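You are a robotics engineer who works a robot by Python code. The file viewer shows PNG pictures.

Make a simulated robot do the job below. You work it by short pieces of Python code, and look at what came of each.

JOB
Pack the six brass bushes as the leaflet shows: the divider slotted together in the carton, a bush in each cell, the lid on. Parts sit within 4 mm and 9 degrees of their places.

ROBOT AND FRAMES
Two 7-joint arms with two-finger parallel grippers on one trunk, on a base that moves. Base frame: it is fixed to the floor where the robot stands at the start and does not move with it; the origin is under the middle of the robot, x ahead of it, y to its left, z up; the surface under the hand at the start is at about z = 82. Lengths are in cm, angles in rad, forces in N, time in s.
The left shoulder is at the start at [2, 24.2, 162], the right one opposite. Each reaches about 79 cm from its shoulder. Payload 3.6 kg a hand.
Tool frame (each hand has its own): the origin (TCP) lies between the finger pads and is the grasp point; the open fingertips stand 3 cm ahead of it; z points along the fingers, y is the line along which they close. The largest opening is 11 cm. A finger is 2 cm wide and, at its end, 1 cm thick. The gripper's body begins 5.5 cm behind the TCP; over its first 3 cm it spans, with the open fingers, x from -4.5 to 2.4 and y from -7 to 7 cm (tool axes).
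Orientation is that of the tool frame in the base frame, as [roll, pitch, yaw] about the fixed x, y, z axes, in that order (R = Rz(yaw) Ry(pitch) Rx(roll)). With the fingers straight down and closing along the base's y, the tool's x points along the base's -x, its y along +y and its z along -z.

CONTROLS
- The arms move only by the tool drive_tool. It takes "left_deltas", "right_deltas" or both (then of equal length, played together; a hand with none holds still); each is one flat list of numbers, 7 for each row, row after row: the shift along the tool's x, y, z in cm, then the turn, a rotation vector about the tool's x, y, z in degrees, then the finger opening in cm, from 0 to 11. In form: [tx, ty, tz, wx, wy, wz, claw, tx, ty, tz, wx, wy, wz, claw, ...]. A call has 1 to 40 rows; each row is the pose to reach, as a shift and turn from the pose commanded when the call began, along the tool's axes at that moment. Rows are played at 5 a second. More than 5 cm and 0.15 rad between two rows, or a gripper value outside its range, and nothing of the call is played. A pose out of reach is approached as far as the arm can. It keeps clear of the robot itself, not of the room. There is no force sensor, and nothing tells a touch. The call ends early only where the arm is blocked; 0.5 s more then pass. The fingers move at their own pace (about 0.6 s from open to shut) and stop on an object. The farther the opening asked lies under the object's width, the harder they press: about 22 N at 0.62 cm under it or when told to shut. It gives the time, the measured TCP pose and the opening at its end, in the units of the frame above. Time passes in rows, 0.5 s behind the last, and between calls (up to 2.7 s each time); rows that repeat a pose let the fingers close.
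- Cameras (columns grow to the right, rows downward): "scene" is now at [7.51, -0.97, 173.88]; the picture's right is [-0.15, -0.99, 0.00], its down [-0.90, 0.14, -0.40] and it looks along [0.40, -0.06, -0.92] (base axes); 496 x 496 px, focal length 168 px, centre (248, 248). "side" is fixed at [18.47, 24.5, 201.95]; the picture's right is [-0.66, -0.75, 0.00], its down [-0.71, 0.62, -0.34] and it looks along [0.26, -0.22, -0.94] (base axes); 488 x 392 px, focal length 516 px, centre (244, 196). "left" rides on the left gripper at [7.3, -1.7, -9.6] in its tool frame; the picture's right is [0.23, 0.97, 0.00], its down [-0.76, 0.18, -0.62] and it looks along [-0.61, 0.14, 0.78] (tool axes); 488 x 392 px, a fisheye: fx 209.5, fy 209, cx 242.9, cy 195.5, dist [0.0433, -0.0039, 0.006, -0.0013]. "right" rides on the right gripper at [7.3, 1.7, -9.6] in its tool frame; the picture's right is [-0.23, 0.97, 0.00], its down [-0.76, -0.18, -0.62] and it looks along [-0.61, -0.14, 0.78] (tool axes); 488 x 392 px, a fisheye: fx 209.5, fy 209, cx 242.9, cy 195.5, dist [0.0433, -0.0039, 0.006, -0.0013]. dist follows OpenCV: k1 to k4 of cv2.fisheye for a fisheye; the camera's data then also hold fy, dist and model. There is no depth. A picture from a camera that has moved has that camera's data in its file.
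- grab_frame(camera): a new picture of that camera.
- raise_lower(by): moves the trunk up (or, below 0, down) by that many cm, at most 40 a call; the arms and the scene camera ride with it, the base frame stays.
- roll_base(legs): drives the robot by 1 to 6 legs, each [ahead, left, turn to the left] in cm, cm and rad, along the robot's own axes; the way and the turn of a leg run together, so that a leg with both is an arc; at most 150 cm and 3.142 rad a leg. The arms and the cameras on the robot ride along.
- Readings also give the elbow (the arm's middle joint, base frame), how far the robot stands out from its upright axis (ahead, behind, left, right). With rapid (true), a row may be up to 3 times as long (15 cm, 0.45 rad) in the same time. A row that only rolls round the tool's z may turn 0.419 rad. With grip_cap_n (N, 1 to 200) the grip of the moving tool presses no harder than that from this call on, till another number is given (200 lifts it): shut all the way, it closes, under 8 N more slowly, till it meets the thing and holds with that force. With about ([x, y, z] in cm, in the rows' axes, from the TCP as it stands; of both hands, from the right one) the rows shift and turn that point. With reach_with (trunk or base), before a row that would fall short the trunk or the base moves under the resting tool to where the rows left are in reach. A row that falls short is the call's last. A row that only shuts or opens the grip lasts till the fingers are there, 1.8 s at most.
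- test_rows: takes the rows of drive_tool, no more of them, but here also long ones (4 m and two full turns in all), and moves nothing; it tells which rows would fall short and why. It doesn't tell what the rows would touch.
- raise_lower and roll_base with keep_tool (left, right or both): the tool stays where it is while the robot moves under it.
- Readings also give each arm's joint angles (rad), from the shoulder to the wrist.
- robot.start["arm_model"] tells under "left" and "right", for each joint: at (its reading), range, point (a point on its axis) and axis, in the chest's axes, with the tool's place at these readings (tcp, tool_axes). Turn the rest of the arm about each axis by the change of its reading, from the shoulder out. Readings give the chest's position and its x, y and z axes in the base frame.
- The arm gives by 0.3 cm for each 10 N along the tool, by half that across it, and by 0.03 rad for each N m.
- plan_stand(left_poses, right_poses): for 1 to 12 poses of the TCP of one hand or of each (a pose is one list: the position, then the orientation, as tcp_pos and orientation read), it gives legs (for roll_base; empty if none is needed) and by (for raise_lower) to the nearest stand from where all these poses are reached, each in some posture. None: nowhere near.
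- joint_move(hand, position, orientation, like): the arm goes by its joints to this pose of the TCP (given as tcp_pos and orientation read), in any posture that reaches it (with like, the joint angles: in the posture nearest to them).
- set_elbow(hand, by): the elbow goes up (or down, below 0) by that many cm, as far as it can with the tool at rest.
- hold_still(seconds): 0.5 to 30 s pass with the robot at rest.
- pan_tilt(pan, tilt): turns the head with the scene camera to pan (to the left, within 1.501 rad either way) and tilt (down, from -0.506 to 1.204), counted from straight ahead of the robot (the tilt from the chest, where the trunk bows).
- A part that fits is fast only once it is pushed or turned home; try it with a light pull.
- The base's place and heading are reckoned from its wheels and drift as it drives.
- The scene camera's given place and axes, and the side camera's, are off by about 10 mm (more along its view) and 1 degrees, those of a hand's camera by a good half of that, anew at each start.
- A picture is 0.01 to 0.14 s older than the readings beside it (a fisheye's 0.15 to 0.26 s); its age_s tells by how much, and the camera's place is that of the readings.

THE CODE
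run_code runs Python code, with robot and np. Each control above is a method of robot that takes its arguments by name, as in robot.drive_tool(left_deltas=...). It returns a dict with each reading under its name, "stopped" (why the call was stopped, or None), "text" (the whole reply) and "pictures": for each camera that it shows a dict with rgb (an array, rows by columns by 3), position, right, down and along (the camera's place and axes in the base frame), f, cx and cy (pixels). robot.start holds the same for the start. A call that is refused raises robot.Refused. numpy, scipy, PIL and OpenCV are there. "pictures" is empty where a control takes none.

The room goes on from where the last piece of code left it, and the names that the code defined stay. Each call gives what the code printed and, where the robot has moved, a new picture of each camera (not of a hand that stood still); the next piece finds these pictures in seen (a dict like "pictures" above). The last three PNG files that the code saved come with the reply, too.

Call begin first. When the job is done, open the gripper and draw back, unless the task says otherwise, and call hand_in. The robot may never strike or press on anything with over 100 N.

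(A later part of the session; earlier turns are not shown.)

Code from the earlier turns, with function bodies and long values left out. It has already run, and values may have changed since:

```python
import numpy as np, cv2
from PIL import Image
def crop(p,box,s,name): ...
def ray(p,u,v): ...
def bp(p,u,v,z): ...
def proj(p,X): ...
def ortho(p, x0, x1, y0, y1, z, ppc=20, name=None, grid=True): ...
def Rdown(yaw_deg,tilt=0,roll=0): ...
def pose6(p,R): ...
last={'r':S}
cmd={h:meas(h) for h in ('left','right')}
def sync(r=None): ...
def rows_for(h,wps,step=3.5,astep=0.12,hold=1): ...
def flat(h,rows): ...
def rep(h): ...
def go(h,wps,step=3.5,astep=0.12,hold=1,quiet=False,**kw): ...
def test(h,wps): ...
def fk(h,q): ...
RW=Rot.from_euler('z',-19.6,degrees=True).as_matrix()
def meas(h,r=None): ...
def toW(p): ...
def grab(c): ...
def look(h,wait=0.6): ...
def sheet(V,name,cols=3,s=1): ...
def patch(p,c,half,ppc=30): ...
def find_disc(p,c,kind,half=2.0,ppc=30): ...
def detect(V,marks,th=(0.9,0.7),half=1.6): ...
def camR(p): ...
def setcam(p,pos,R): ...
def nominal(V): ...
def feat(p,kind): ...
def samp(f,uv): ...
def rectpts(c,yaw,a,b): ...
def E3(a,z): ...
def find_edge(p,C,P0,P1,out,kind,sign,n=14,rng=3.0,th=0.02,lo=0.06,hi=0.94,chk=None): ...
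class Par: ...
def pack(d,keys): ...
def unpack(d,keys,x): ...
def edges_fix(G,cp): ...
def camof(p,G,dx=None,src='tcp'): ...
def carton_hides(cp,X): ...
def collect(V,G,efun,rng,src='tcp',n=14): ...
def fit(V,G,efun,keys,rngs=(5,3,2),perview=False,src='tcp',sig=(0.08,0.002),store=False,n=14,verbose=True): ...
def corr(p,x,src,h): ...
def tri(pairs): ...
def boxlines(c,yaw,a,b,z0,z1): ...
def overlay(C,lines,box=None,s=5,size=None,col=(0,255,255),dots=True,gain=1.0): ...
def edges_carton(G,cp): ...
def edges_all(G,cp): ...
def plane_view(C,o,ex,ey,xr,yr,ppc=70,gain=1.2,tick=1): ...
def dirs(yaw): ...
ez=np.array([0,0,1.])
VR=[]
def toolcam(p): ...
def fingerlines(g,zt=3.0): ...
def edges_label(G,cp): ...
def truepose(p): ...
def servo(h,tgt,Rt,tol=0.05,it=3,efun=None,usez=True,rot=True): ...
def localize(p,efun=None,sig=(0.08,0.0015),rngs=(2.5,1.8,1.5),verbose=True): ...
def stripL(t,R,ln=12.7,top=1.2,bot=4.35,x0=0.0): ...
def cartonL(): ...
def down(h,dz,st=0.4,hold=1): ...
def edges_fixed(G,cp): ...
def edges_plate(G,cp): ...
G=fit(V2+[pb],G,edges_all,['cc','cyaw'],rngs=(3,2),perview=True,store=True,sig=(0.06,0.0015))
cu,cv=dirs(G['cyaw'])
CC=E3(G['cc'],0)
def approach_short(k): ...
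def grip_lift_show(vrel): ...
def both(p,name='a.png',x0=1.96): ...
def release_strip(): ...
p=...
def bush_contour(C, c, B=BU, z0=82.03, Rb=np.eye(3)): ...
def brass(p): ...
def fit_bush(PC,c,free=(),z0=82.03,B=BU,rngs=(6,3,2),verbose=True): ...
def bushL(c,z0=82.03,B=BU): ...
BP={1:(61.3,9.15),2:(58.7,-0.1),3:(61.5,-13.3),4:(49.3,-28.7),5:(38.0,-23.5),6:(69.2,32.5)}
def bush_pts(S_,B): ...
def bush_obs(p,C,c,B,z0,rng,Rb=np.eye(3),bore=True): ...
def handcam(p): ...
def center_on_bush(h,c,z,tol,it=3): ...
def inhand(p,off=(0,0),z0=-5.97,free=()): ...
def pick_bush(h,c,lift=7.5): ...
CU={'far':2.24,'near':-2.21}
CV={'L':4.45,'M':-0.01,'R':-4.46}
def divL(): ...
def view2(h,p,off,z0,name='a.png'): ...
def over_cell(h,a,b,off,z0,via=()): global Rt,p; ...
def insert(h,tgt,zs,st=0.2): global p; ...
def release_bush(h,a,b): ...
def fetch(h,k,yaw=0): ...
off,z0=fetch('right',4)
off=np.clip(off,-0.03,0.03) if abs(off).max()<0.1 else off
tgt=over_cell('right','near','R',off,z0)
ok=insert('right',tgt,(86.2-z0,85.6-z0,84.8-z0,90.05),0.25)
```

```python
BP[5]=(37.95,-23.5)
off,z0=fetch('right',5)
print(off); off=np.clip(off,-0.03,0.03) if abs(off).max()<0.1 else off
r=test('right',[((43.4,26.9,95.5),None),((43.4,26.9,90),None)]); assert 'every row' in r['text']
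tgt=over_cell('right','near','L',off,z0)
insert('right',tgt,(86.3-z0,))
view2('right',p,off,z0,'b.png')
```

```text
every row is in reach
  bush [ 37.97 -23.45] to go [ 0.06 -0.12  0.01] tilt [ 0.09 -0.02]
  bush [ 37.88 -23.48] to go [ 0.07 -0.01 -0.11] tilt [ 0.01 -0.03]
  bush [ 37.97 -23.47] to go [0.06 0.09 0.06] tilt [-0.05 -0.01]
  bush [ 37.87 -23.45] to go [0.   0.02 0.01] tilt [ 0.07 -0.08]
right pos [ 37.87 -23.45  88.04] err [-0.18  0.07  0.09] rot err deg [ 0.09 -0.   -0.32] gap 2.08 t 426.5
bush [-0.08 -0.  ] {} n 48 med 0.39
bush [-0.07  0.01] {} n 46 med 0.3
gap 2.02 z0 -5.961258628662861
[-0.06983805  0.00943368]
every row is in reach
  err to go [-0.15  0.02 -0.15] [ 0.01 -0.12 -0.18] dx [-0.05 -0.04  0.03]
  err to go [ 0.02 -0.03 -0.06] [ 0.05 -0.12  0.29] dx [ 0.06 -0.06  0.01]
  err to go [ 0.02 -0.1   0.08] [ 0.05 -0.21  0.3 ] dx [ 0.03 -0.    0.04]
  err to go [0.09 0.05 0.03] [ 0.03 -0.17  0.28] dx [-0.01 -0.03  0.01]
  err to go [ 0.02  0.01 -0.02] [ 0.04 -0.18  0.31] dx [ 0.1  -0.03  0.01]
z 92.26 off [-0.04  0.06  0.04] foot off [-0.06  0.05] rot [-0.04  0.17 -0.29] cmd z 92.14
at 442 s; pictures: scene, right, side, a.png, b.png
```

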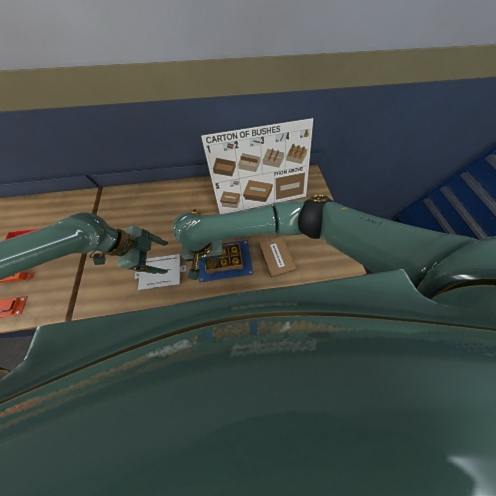

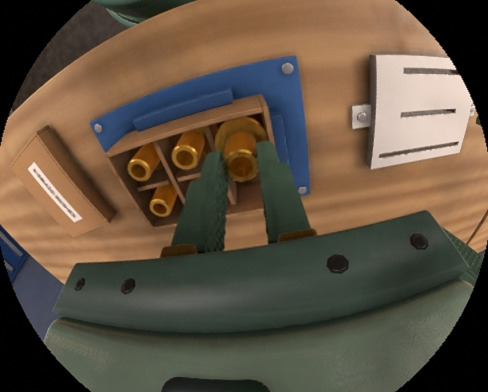

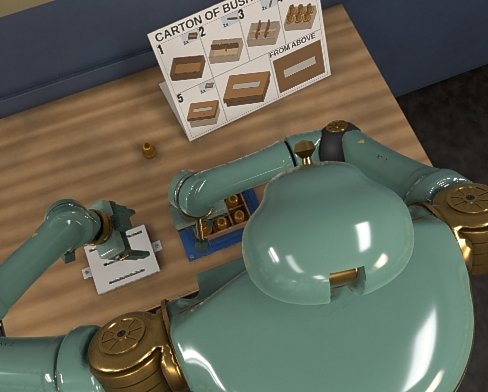

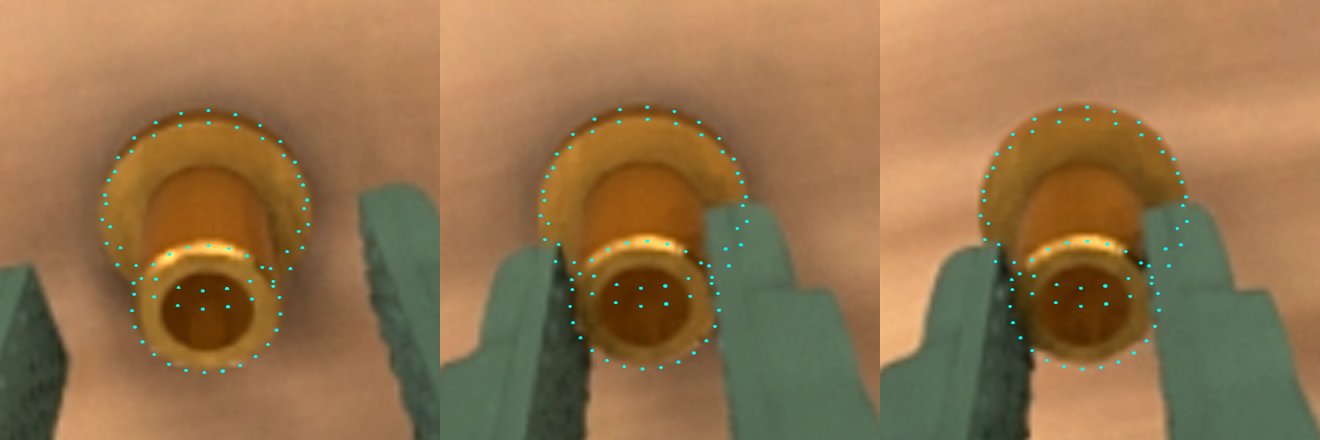

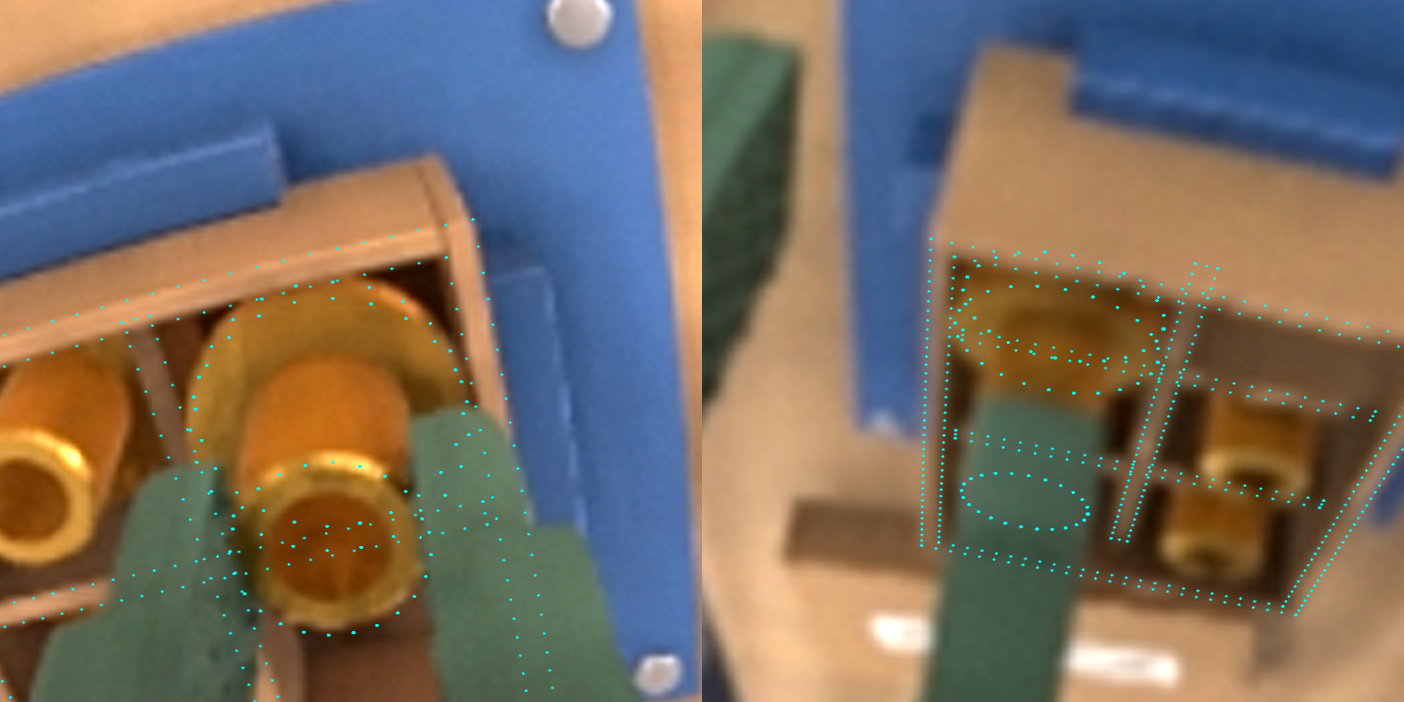

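```python
off=np.array([-0.06,0.0]); tgt=CC+(CU['near']-off[0])*cu+(CV['L']-off[1])*cv
ok=insert('right',tgt,(86.2-z0,85.6-z0,84.8-z0,90.05),0.25)
view2('right',p,off,z0,'a.png')
if ok: q=release_bush('right','near','L')
```

```text
z 92.16 off [-0.03 -0.   -0.02] foot off [-0.04 -0.01] rot [-0.06  0.16 -0.29] cmd z 92.0
z 91.56 off [ 0.09 -0.06 -0.04] foot off [ 0.07 -0.06] rot [-0.05  0.22 -0.29] cmd z 91.42
z 90.76 off [ 0.01 -0.06  0.01] foot off [-0.01 -0.05] rot [ 0.02  0.17 -0.21] cmd z 90.67
z 90.05 off [ 0.03 -0.01  0.14] foot off [ 0.01 -0.  ] rot [ 0.    0.22 -0.27] cmd z 89.95
vis pose [45.01 26.87 95.58] vis-cmd [ 0.01 -0.04  0.08] rot [-0.05  0.19 -0.14] dx [ 0.03 -0.05  0.09] [0.   0.05 0.08] n 182 res 0.47
at 453 s; pictures: scene, right, side, a.png, b.png
```

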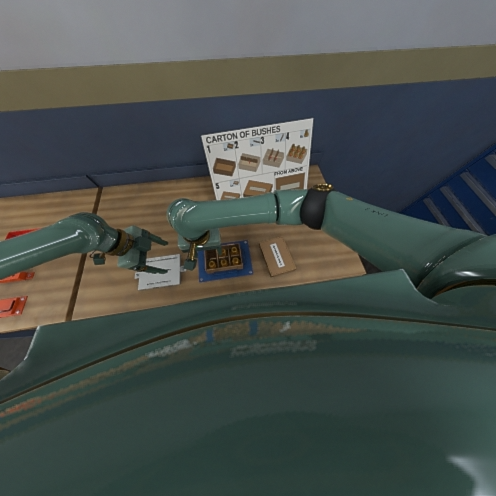

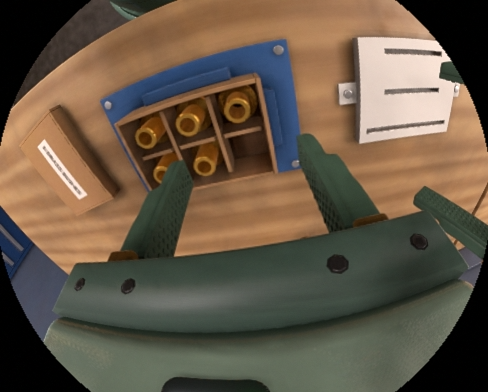

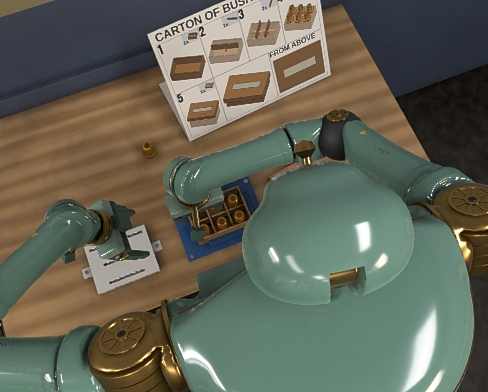

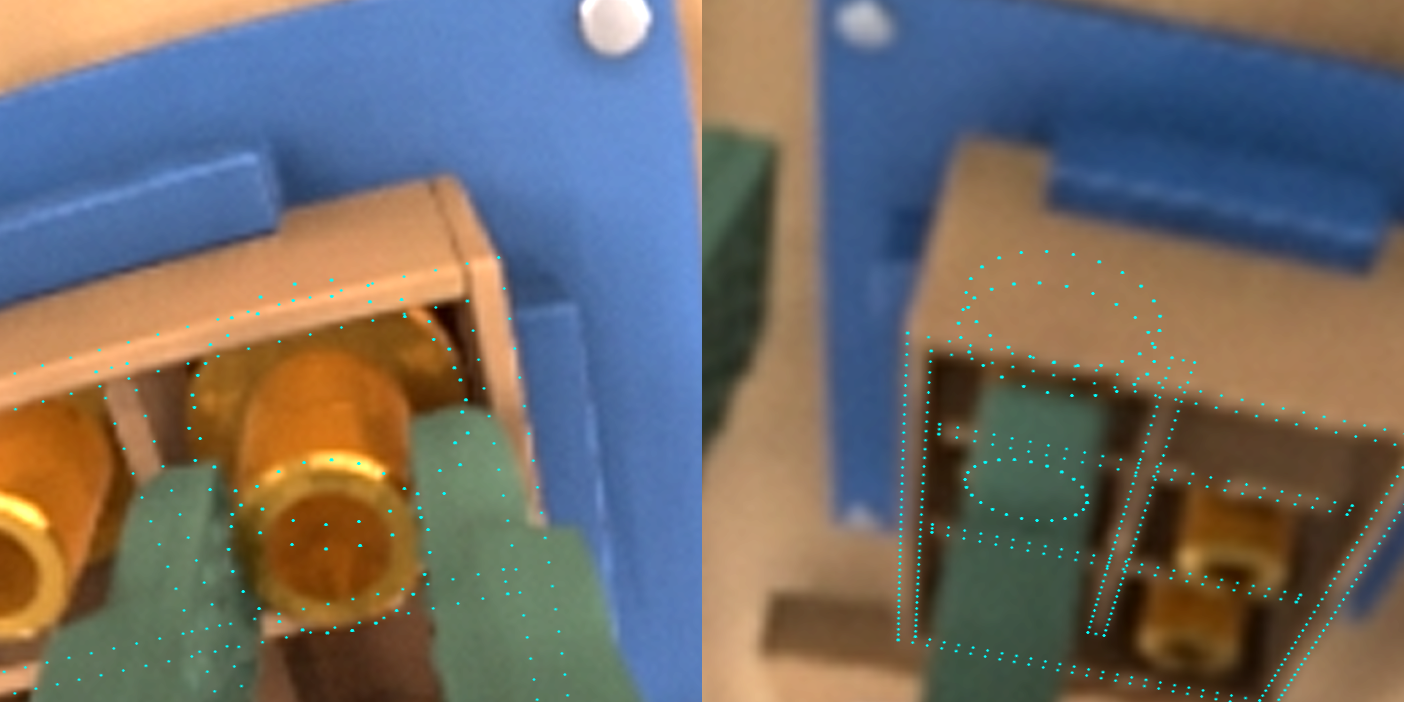

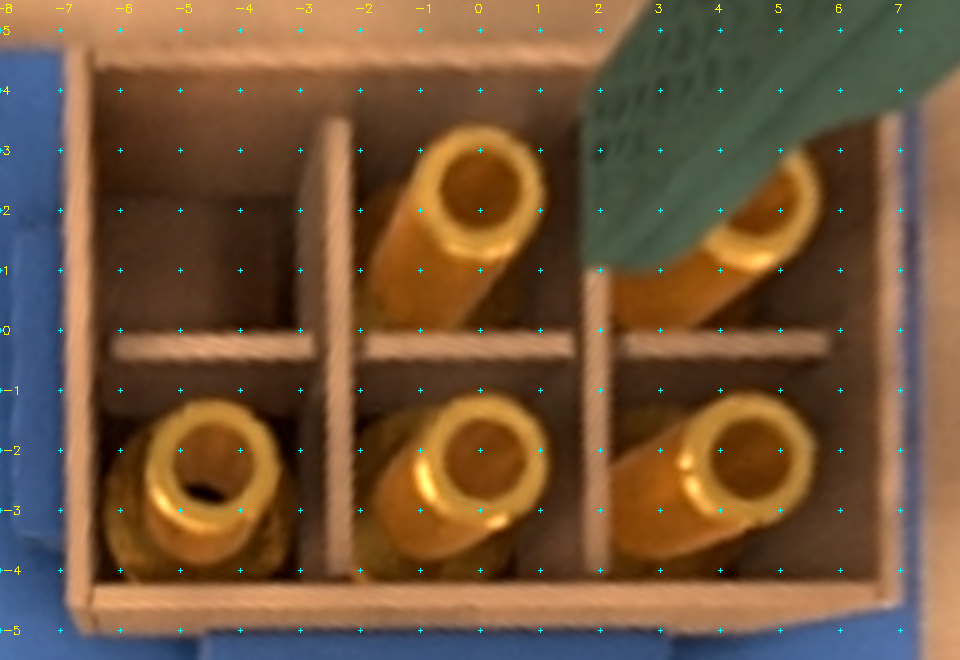

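```python
go('right',[((46,14,99),Rdown(30),9.),((46,3,98),Rdown(90,-20))],astep=0.14)
go('left',[((52,44,98),Rdown(-70),5.)],astep=0.14)
r=robot.raise_lower(by=-7,keep_tool='both'); sync(r); print(r['stopped'],RW.T@r['chest position'],cmd['left'][0],cmd['right'][0])
c=BP[6]=(69.05,32.5)
wp=[((64,38,96),Rdown(-70),5.),((c[0],c[1],95.5),None),((c[0],c[1],91),None,None,1.5)]
r=test('left',wp+[((c[0],c[1],88),None)])
if 'every row' in r['text']: go('left',wp[:2],step=2.5)
```

```text
right pos [45.82  3.05 98.21] err [-0.18  0.05  0.21] rot err deg [ 0.17 -0.03 -0.02] gap 9.01 t 455.9
left pos [52.04 43.96 98.04] err [ 0.04 -0.04  0.04] rot err deg [0.08 0.13 0.13] gap 6.88 t 457.4
None [ 15.54304338  18.17716982 126.54      ] [52.03087512 43.98228432 98.09      ] [45.88254142  3.05859323 98.2       ]
every row is in reach
left pos [68.95 32.41 95.34] err [-0.1  -0.09 -0.16] rot err deg [ 0.    0.16 -0.22] gap 5.08 t 461.6
at 462 s; pictures: scene, right, left, side
```

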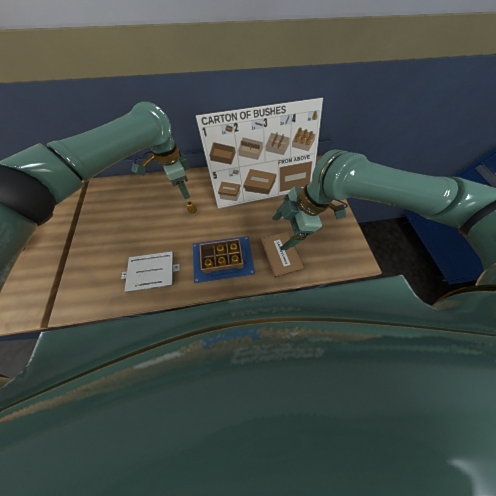

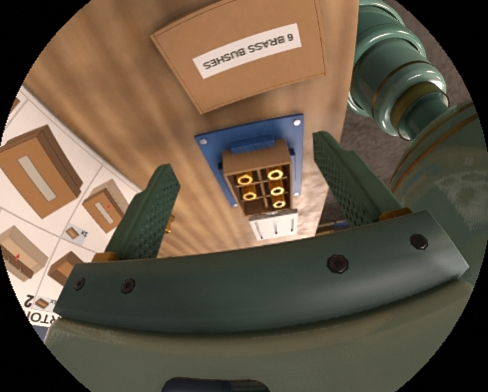

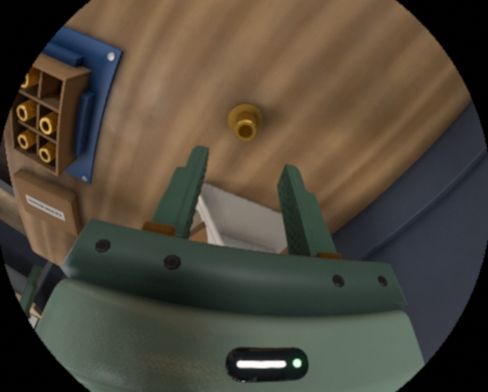

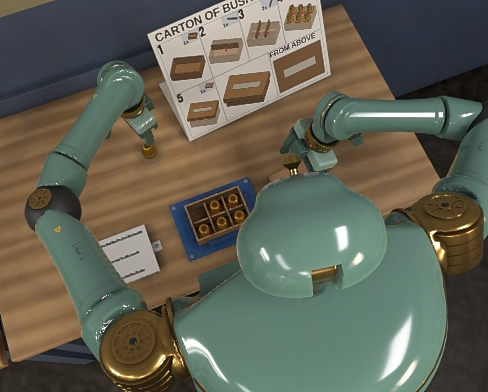

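```python
go('left',wp[2:],quiet=True)
off,z0=pick_bush('left',c)
r=test('left',[((56,32,95.5),Rdown(-30)),((47.9,26.9,95.5),Rdown(0)),((47.9,26.9,90),None)])
```

```text
bush [68.96 32.56] to go [-0.04  0.1   0.13] tilt [-0.11  0.03]
  bush [68.95 32.55] to go [-0.09  0.09 -0.04] tilt [-0.03  0.  ]
  bush [68.98 32.58] to go [-0.08  0.07  0.04] tilt [-0.07  0.01]
  bush [69.01 32.56] to go [-0.02  0.01 -0.06] tilt [-0.05  0.05]
left pos [68.99 32.62 88.08] err [ 0.05 -0.01 -0.03] rot err deg [-0.    0.34 -0.33] gap 2.0 t 472.5
bush [ 0.02 -0.01] {} n 49 med 0.22
bush [ 0.03 -0.  ] {} n 50 med 0.21
gap 2.0 z0 -6.0282840008452325
every row is in reach
at 476 s; pictures: scene, left, side, a.png
```

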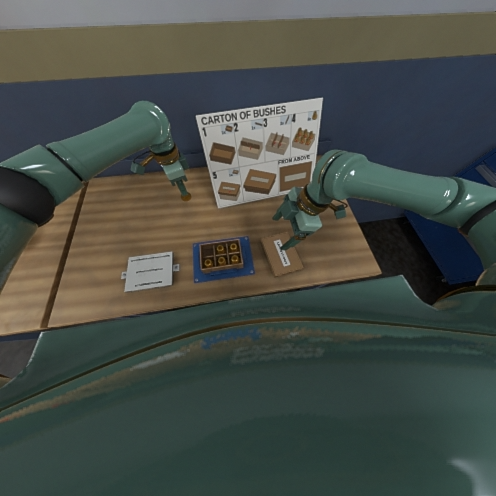

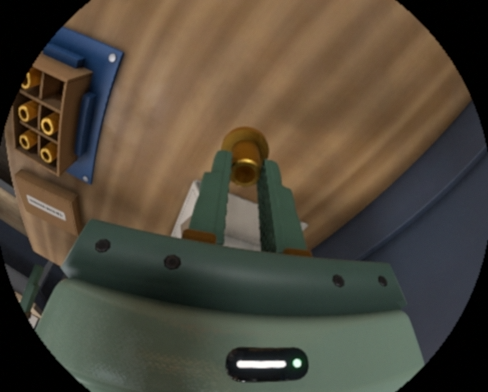

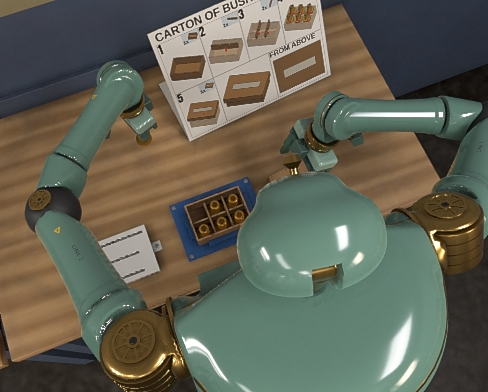

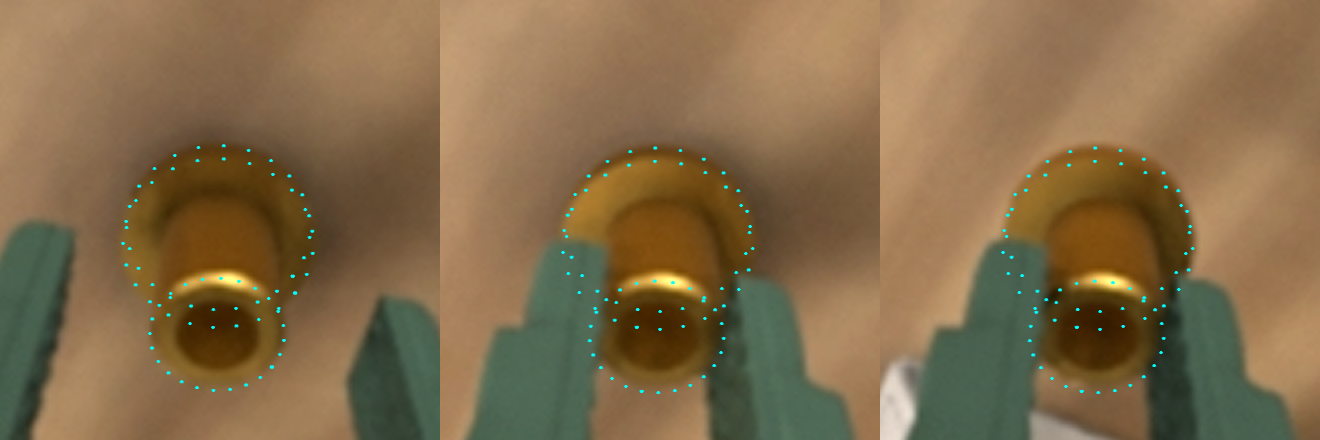

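```python
off=np.array([0.01,0.0])
tgt=over_cell('left','far','L',off,z0,via=[((57,32,95.5),Rdown(-45))])
insert('left',tgt,(86.3-z0,))
view2('left',p,off,z0,'b.png')
```

```text
err to go [-0.03  0.05 -0.01] [-0.13 -0.2   0.19] dx [ 0.06 -0.08 -0.03]
  err to go [-0.02  0.01 -0.07] [-0.13 -0.31  0.2 ] dx [ 0.01 -0.07  0.03]
  err to go [ 0.05 -0.    0.01] [-0.12 -0.22  0.19] dx [ 0.08 -0.08 -0.05]
  err to go [ 0.   -0.   -0.02] [-0.11 -0.21  0.2 ] dx [ 0.08 -0.08 -0.05]
z 92.33 off [-0.01  0.01 -0.13] foot off [-0.03  0.02] rot [ 0.15  0.29 -0.21] cmd z 92.25
at 485 s; pictures: scene, left, side, b.png
```

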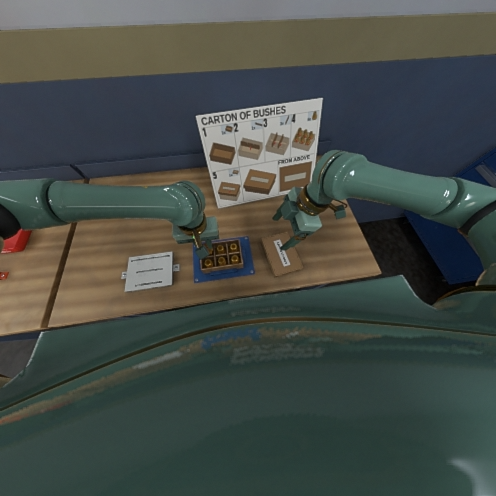

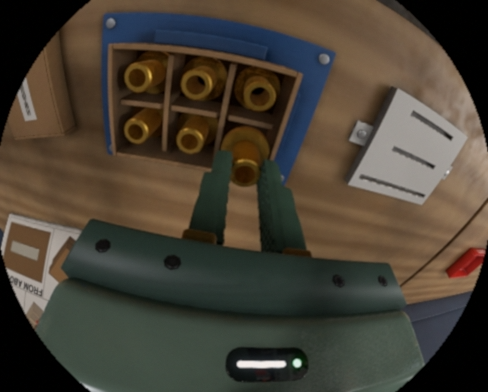

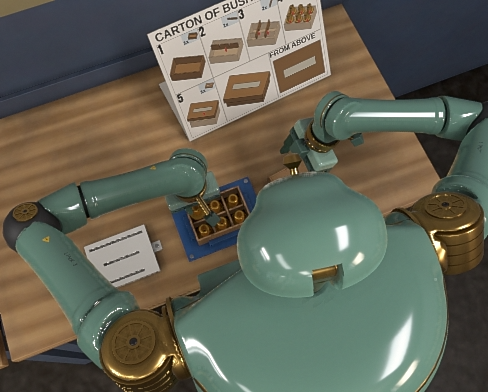

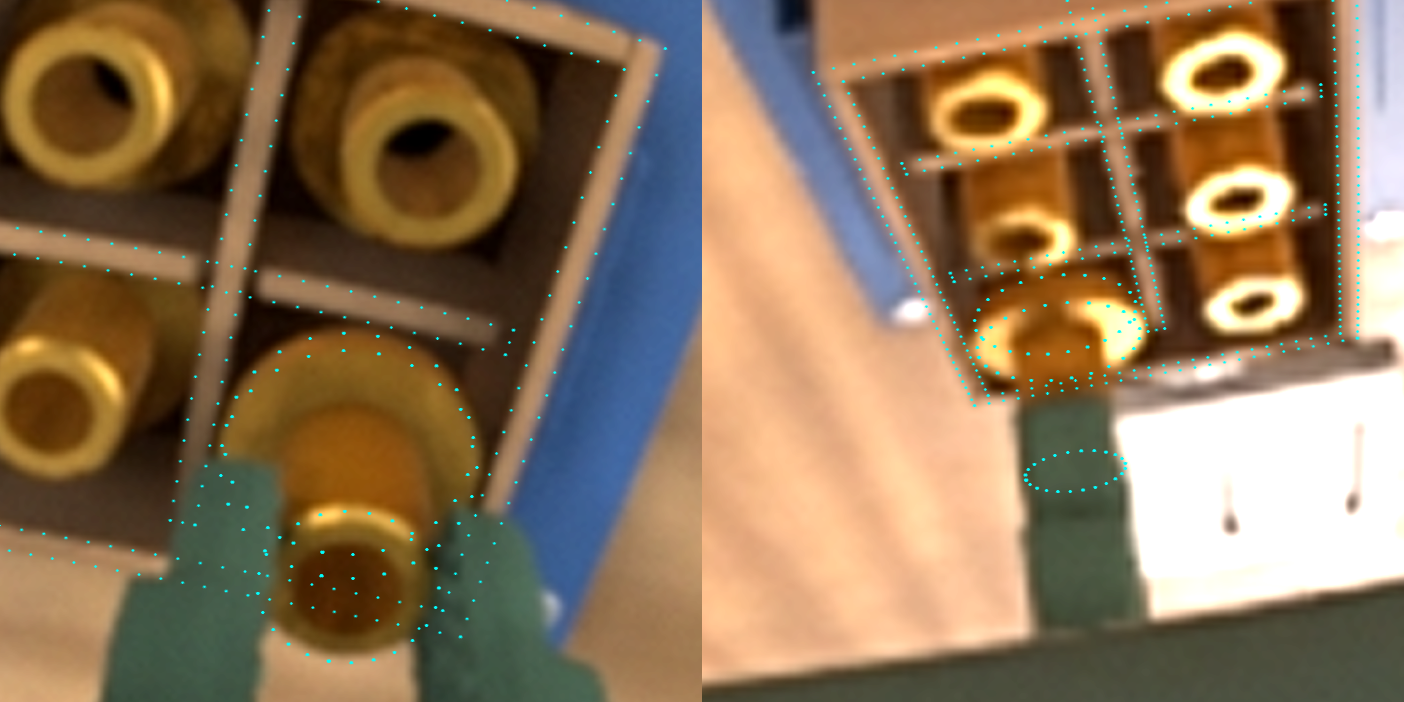

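```python
ok=insert('left',tgt,(85.6-z0,84.8-z0,90.07),0.25)
if ok:
    q=release_bush('left','far','L')
    go('left',[((50,24,97),Rdown(0),10.)],quiet=True); q1=look('left'); localize(q1)
    qR=grab('right'); localize(qR)
    go('left',[((46,27,97),Rdown(-80),10.)],quiet=True,astep=0.14); q2=look('left'); localize(q2)
    G=fit([q,q1,q2],G,edges_all,['cc','cyaw'],rngs=(3,2),perview=True,store=True,sig=(0.06,0.0015))
    cu,cv=dirs(G['cyaw']); CC=E3(G['cc'],0)
    sheet([plane_view(camof(x,G),CC+ez*86.65,-cv,cu,(-8,8),(-5.5,5.5),44,gain=1.4) for x in (q,q1,q2,qR)],'b.png',2)
```

```text
z 91.63 off [0.01 0.03 0.03] foot off [-0.01  0.04] rot [ 0.11  0.23 -0.21] cmd z 91.68
z 90.83 off [ 0.09 -0.04 -0.04] foot off [ 0.07 -0.03] rot [ 0.09  0.22 -0.2 ] cmd z 90.85
z 90.07 off [-0.06 -0.02  0.08] foot off [-0.08 -0.01] rot [ 0.08  0.22 -0.21] cmd z 90.13
vis pose [49.51 26.94 95.48] vis-cmd [ 0.12  0.06 -0.02] rot [ 0.19  0.22 -0.25] dx [ 0.1  -0.1  -0.01] [-0.03  0.05  0.04] n 262 res 0.34
vis pose [50.03 24.06 96.88] vis-cmd [ 0.03  0.06 -0.12] rot [ 0.21  0.23 -0.14] dx [ 0.06 -0.02 -0.01] [-0.03  0.1   0.03] n 287 res 0.33
vis pose [45.88  3.03 98.13] vis-cmd [ 0.   -0.03 -0.07] rot [0.07 0.09 0.14] dx [ 0.02  0.02 -0.05] [-0.04  0.09  0.12] n 220 res 0.42
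vis pose [46.06 27.02 97.06] vis-cmd [0.06 0.02 0.06] rot [-0.14  0.33  0.04] dx [ 0.09 -0.06  0.04] [-0.01  0.09  0.06] n 176 res 0.34
n 528 rms 0.066 med 0.041
n 523 rms 0.067 med 0.05
{'cc': [45.579, 22.506], 'cyaw': -0.249}
at 499 s; pictures: scene, left, side, b.png
```

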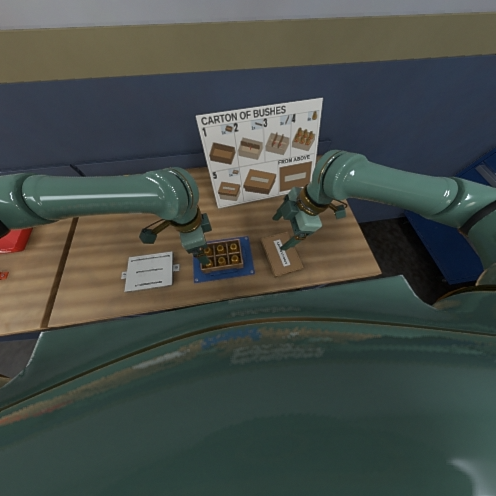

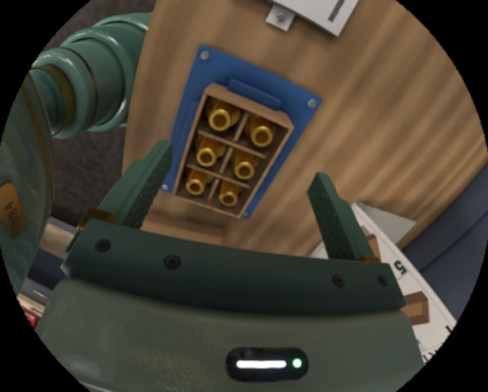

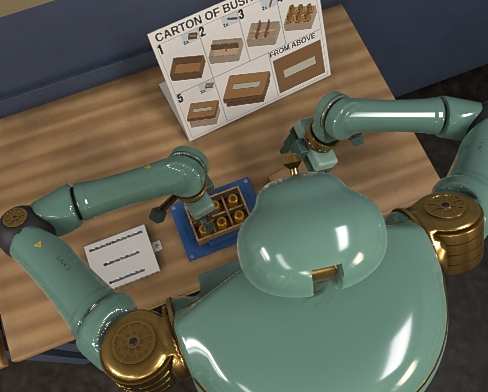

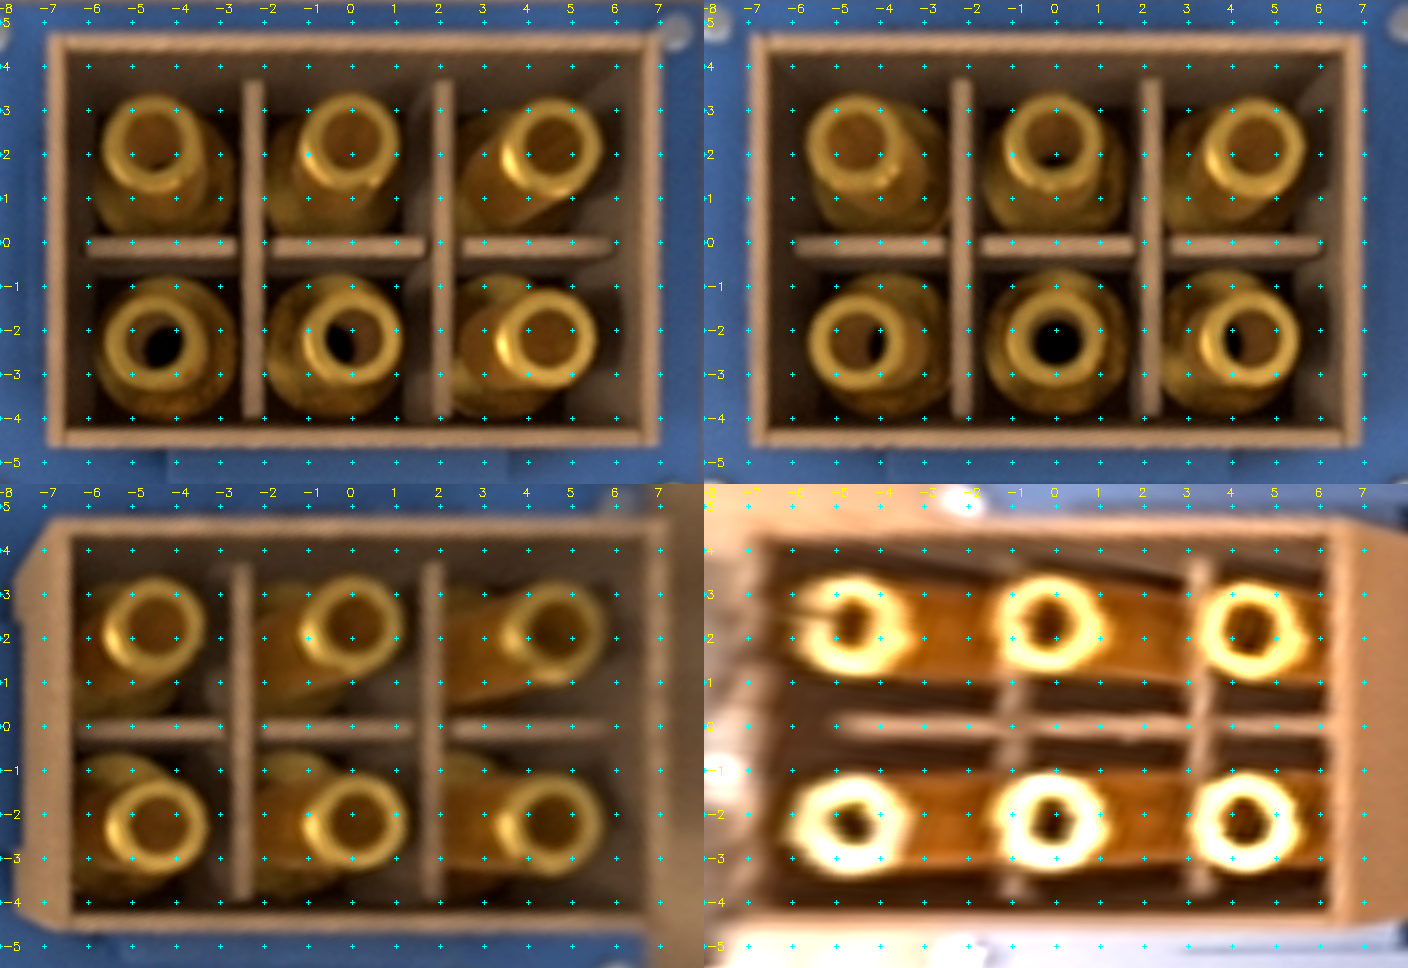

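```python
go('left',[((45.6,44,97),Rdown(-90,-25),11.)],astep=0.14,quiet=True)
r=robot.raise_lower(by=7,keep_tool='both'); sync(r); print(r['stopped'],RW.T@r['chest position'],cmd['left'][0],cmd['right'][0])
LC=E3(G['lc'],0); LY=G['lyaw']
go('right',[((LC[0]+2,LC[1],96),Rdown(LY),11.)],astep=0.14)
q1=look('right'); localize(q1)
go('right',[((LC[0],LC[1],91),Rdown(LY),11.)],step=1.5)
q2=look('right'); localize(q2); print(last['r']['right_joint angles'])
G=fit([q1,q2,VR[9],VR[10],VR[6],VR[2]],G,edges_label,['lc','lyaw','la','lb','zl'],rngs=(3,2))
LC=E3(G['lc'],0); LY=G['lyaw']; lu,lv=dirs(LY)
Image.fromarray(np.vstack([plane_view(camof(x,G),LC+ez*G['zl'],lu,lv,(-8.5,8.5),(-5.8,5.8),60,gain=1.2) for x in (q1,q2)])).save('a.png')
test('right',[((LC[0],LC[1],85.6),None),((LC[0],LC[1],95),None),((CC[0],CC[1],95),Rdown(-90)),((CC[0],CC[1],88.5),None)])
```

```text
None [ 14.10546895  18.10049021 133.71      ] [45.3721204  44.02082791 96.93      ] [45.83194438  2.9025806  98.1       ]
right pos [45.82  1.54 96.07] err [-0.02  0.14  0.07] rot err deg [-0.09 -0.01 -0.18] gap 10.99 t 505.2
vis pose [45.89  1.49 96.11] vis-cmd [0.06 0.09 0.11] rot [-0.09 -0.1  -0.07] dx [ 0.07 -0.04 -0.01] [-0.08 -0.02 -0.04] n 100 res 0.41
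right pos [43.87  1.55 91.04] err [0.04 0.15 0.04] rot err deg [-0.02 -0.12 -0.01] gap 10.99 t 506.9
vis pose [43.85  1.52 91.1 ] vis-cmd [0.02 0.12 0.1 ] rot [-0.07 -0.08  0.02] dx [-0.01 -0.02  0.01] [-0.04  0.02  0.01] n 57 res 0.26
[0.789, 0.731, -1.414, 2.009, 1.388, -1.758, 1.674]
n 312 rms 0.074 med 0.044
n 312 rms 0.074 med 0.049
{'lc': [43.861, 1.385], 'lyaw': 7.472, 'la': 10.016, 'lb': 2.426, 'zl': 84.126}
right hand would fall short: row 6, 7, 8 (row 6: joint 3, 7 at its end (1 is at the shoulder); short by 1.4 cm and 0.122 rad; the last pose is in reach with the trunk moved by -5.0 cm; with reach_with the robot looks for a place from which the rows are in reach)
at 508 s; pictures: scene, right, left, side, a.png
```

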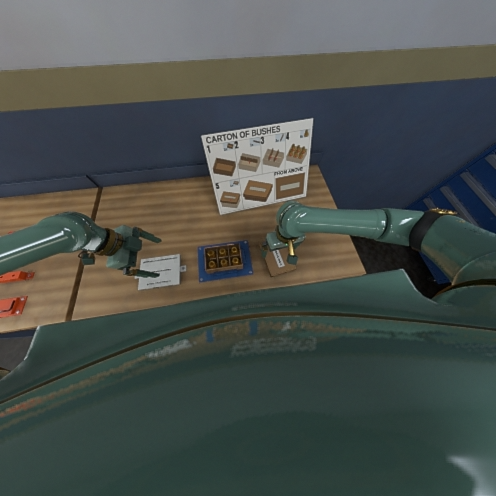

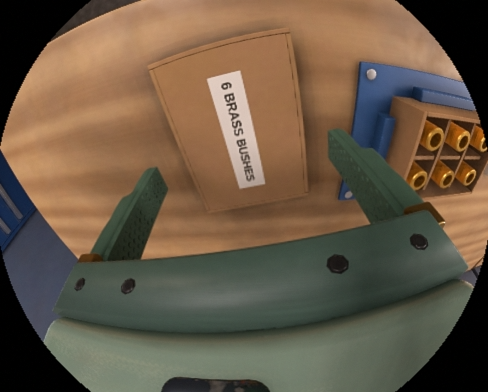

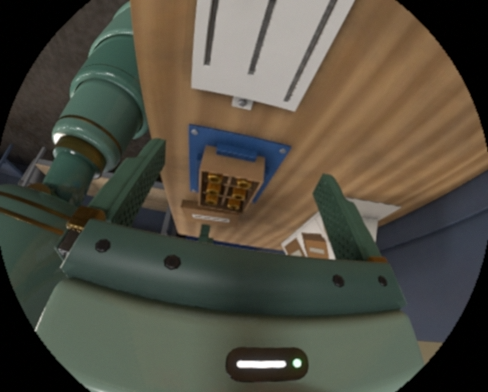

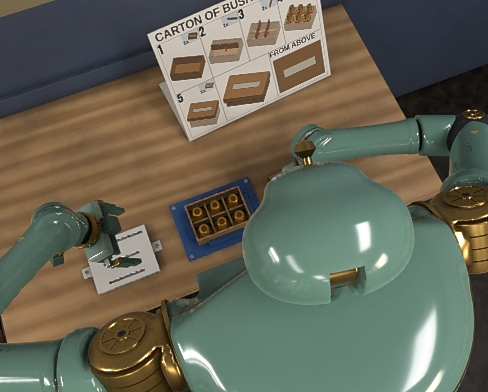

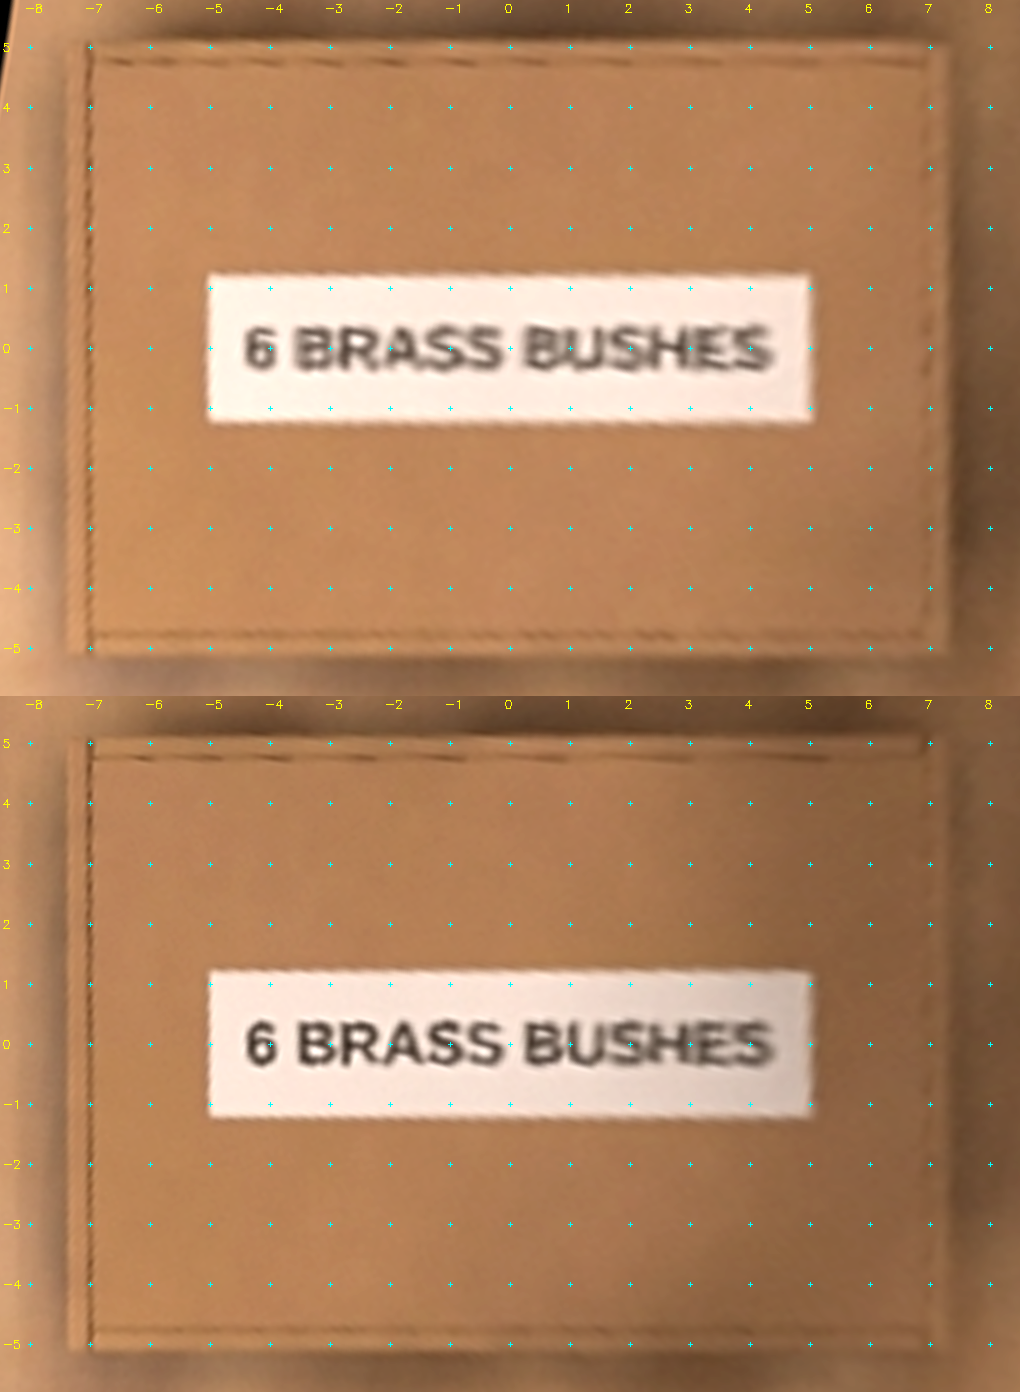

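```python
wp=[((LC[0],LC[1],95),None),((LC[0],LC[1],95),Rdown(LY+90)),((LC[0],LC[1],95),Rdown(LY+180)),((LC[0],LC[1],89),None,None,1.5)]
r=test('right',wp+[((LC[0],LC[1],85.6),None),((LC[0],LC[1],95),None),((CC[0],CC[1],95),Rdown(90)),((CC[0],CC[1],88.5),None)])
def edges_lidplate(G,cp): return edges_label(G,cp)+edges_plate(G,cp)
if 'every row' in r['text']:
    go('right',wp,astep=0.14)
    p=servo('right',(LC[0],LC[1],89),Rdown(LY+180),tol=0.06,it=3,efun=edges_label)
    t,R=truepose(p); FL=[(t+R@a,t+R@b) for a,b in fingerlines(p['gap'])]
    LIDL=boxlines(LC,LY,14.7,10.25,82.05,84.07)
    Image.fromarray(overlay(camof(p,G),LIDL+FL,box=(90,10,410,270),s=3.6,gain=1.1)).save('a.png')
    print(last['r']['right_joint angles'])
```

```text
right hand would fall short: row 9, 10, 11, 12, 13, 14, 15, 16 (row 9: joint 6, 7 at its end (1 is at the shoulder); short by 0.2 cm and 1.78 rad; another posture of the arm reaches the last pose; with reach_with the robot looks for a place from which the rows are in reach)
at 508 s; pictures: scene, side
```

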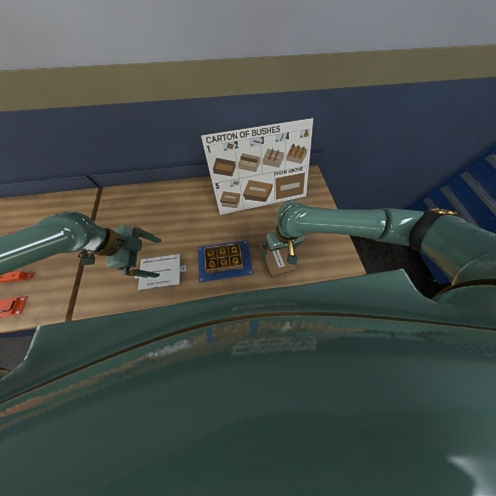

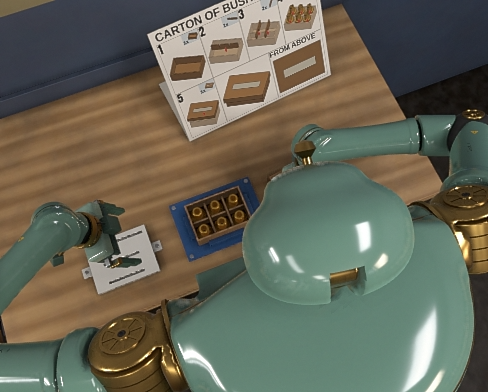

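```python
go('right',wp[:2],astep=0.14); print(last['r']['right_joint angles'])
r=test('right',wp[2:]+[((LC[0],LC[1],85.6),None),((LC[0],LC[1],95),None),((CC[0],CC[1],95),Rdown(90)),((CC[0],CC[1],88.5),None)])
if 'every row' in r['text']:
    go('right',wp[2:],astep=0.14)
    p=servo('right',(LC[0],LC[1],89),Rdown(LY+180),tol=0.06,it=3,efun=edges_label)
    t,R=truepose(p); FL=[(t+R@a,t+R@b) for a,b in fingerlines(p['gap'])]
    LIDL=boxlines(LC,LY,14.7,10.25,82.05,84.07)
    Image.fromarray(overlay(camof(p,G),LIDL+FL,box=(90,10,410,270),s=3.6,gain=1.1)).save('a.png')
    print(last['r']['right_joint angles'])
```

```text
right pos [43.73  1.6  95.15] err [-0.13  0.22  0.15] rot err deg [-0.25  0.12  0.26] gap 10.99 t 510.7
[0.897, 0.759, -1.438, 2.103, 1.515, -1.831, 0.19]
every row is in reach
right pos [43.69  1.49 89.07] err [-0.17  0.11  0.07] rot err deg [-0.09 -0.01 -0.02] gap 10.99 t 514.4
  err to go [ 0.01 -0.16 -0.04] [ 0.05  0.09 -0.04] dx [ 0.14  0.04 -0.04]
  err to go [ 0.01 -0.02 -0.  ] [ 0.06  0.04 -0.04] dx [ 0.04  0.   -0.07]
[0.803, 0.721, -1.48, 1.951, 1.332, -1.662, -1.508]
at 516 s; pictures: scene, right, side, a.png
```

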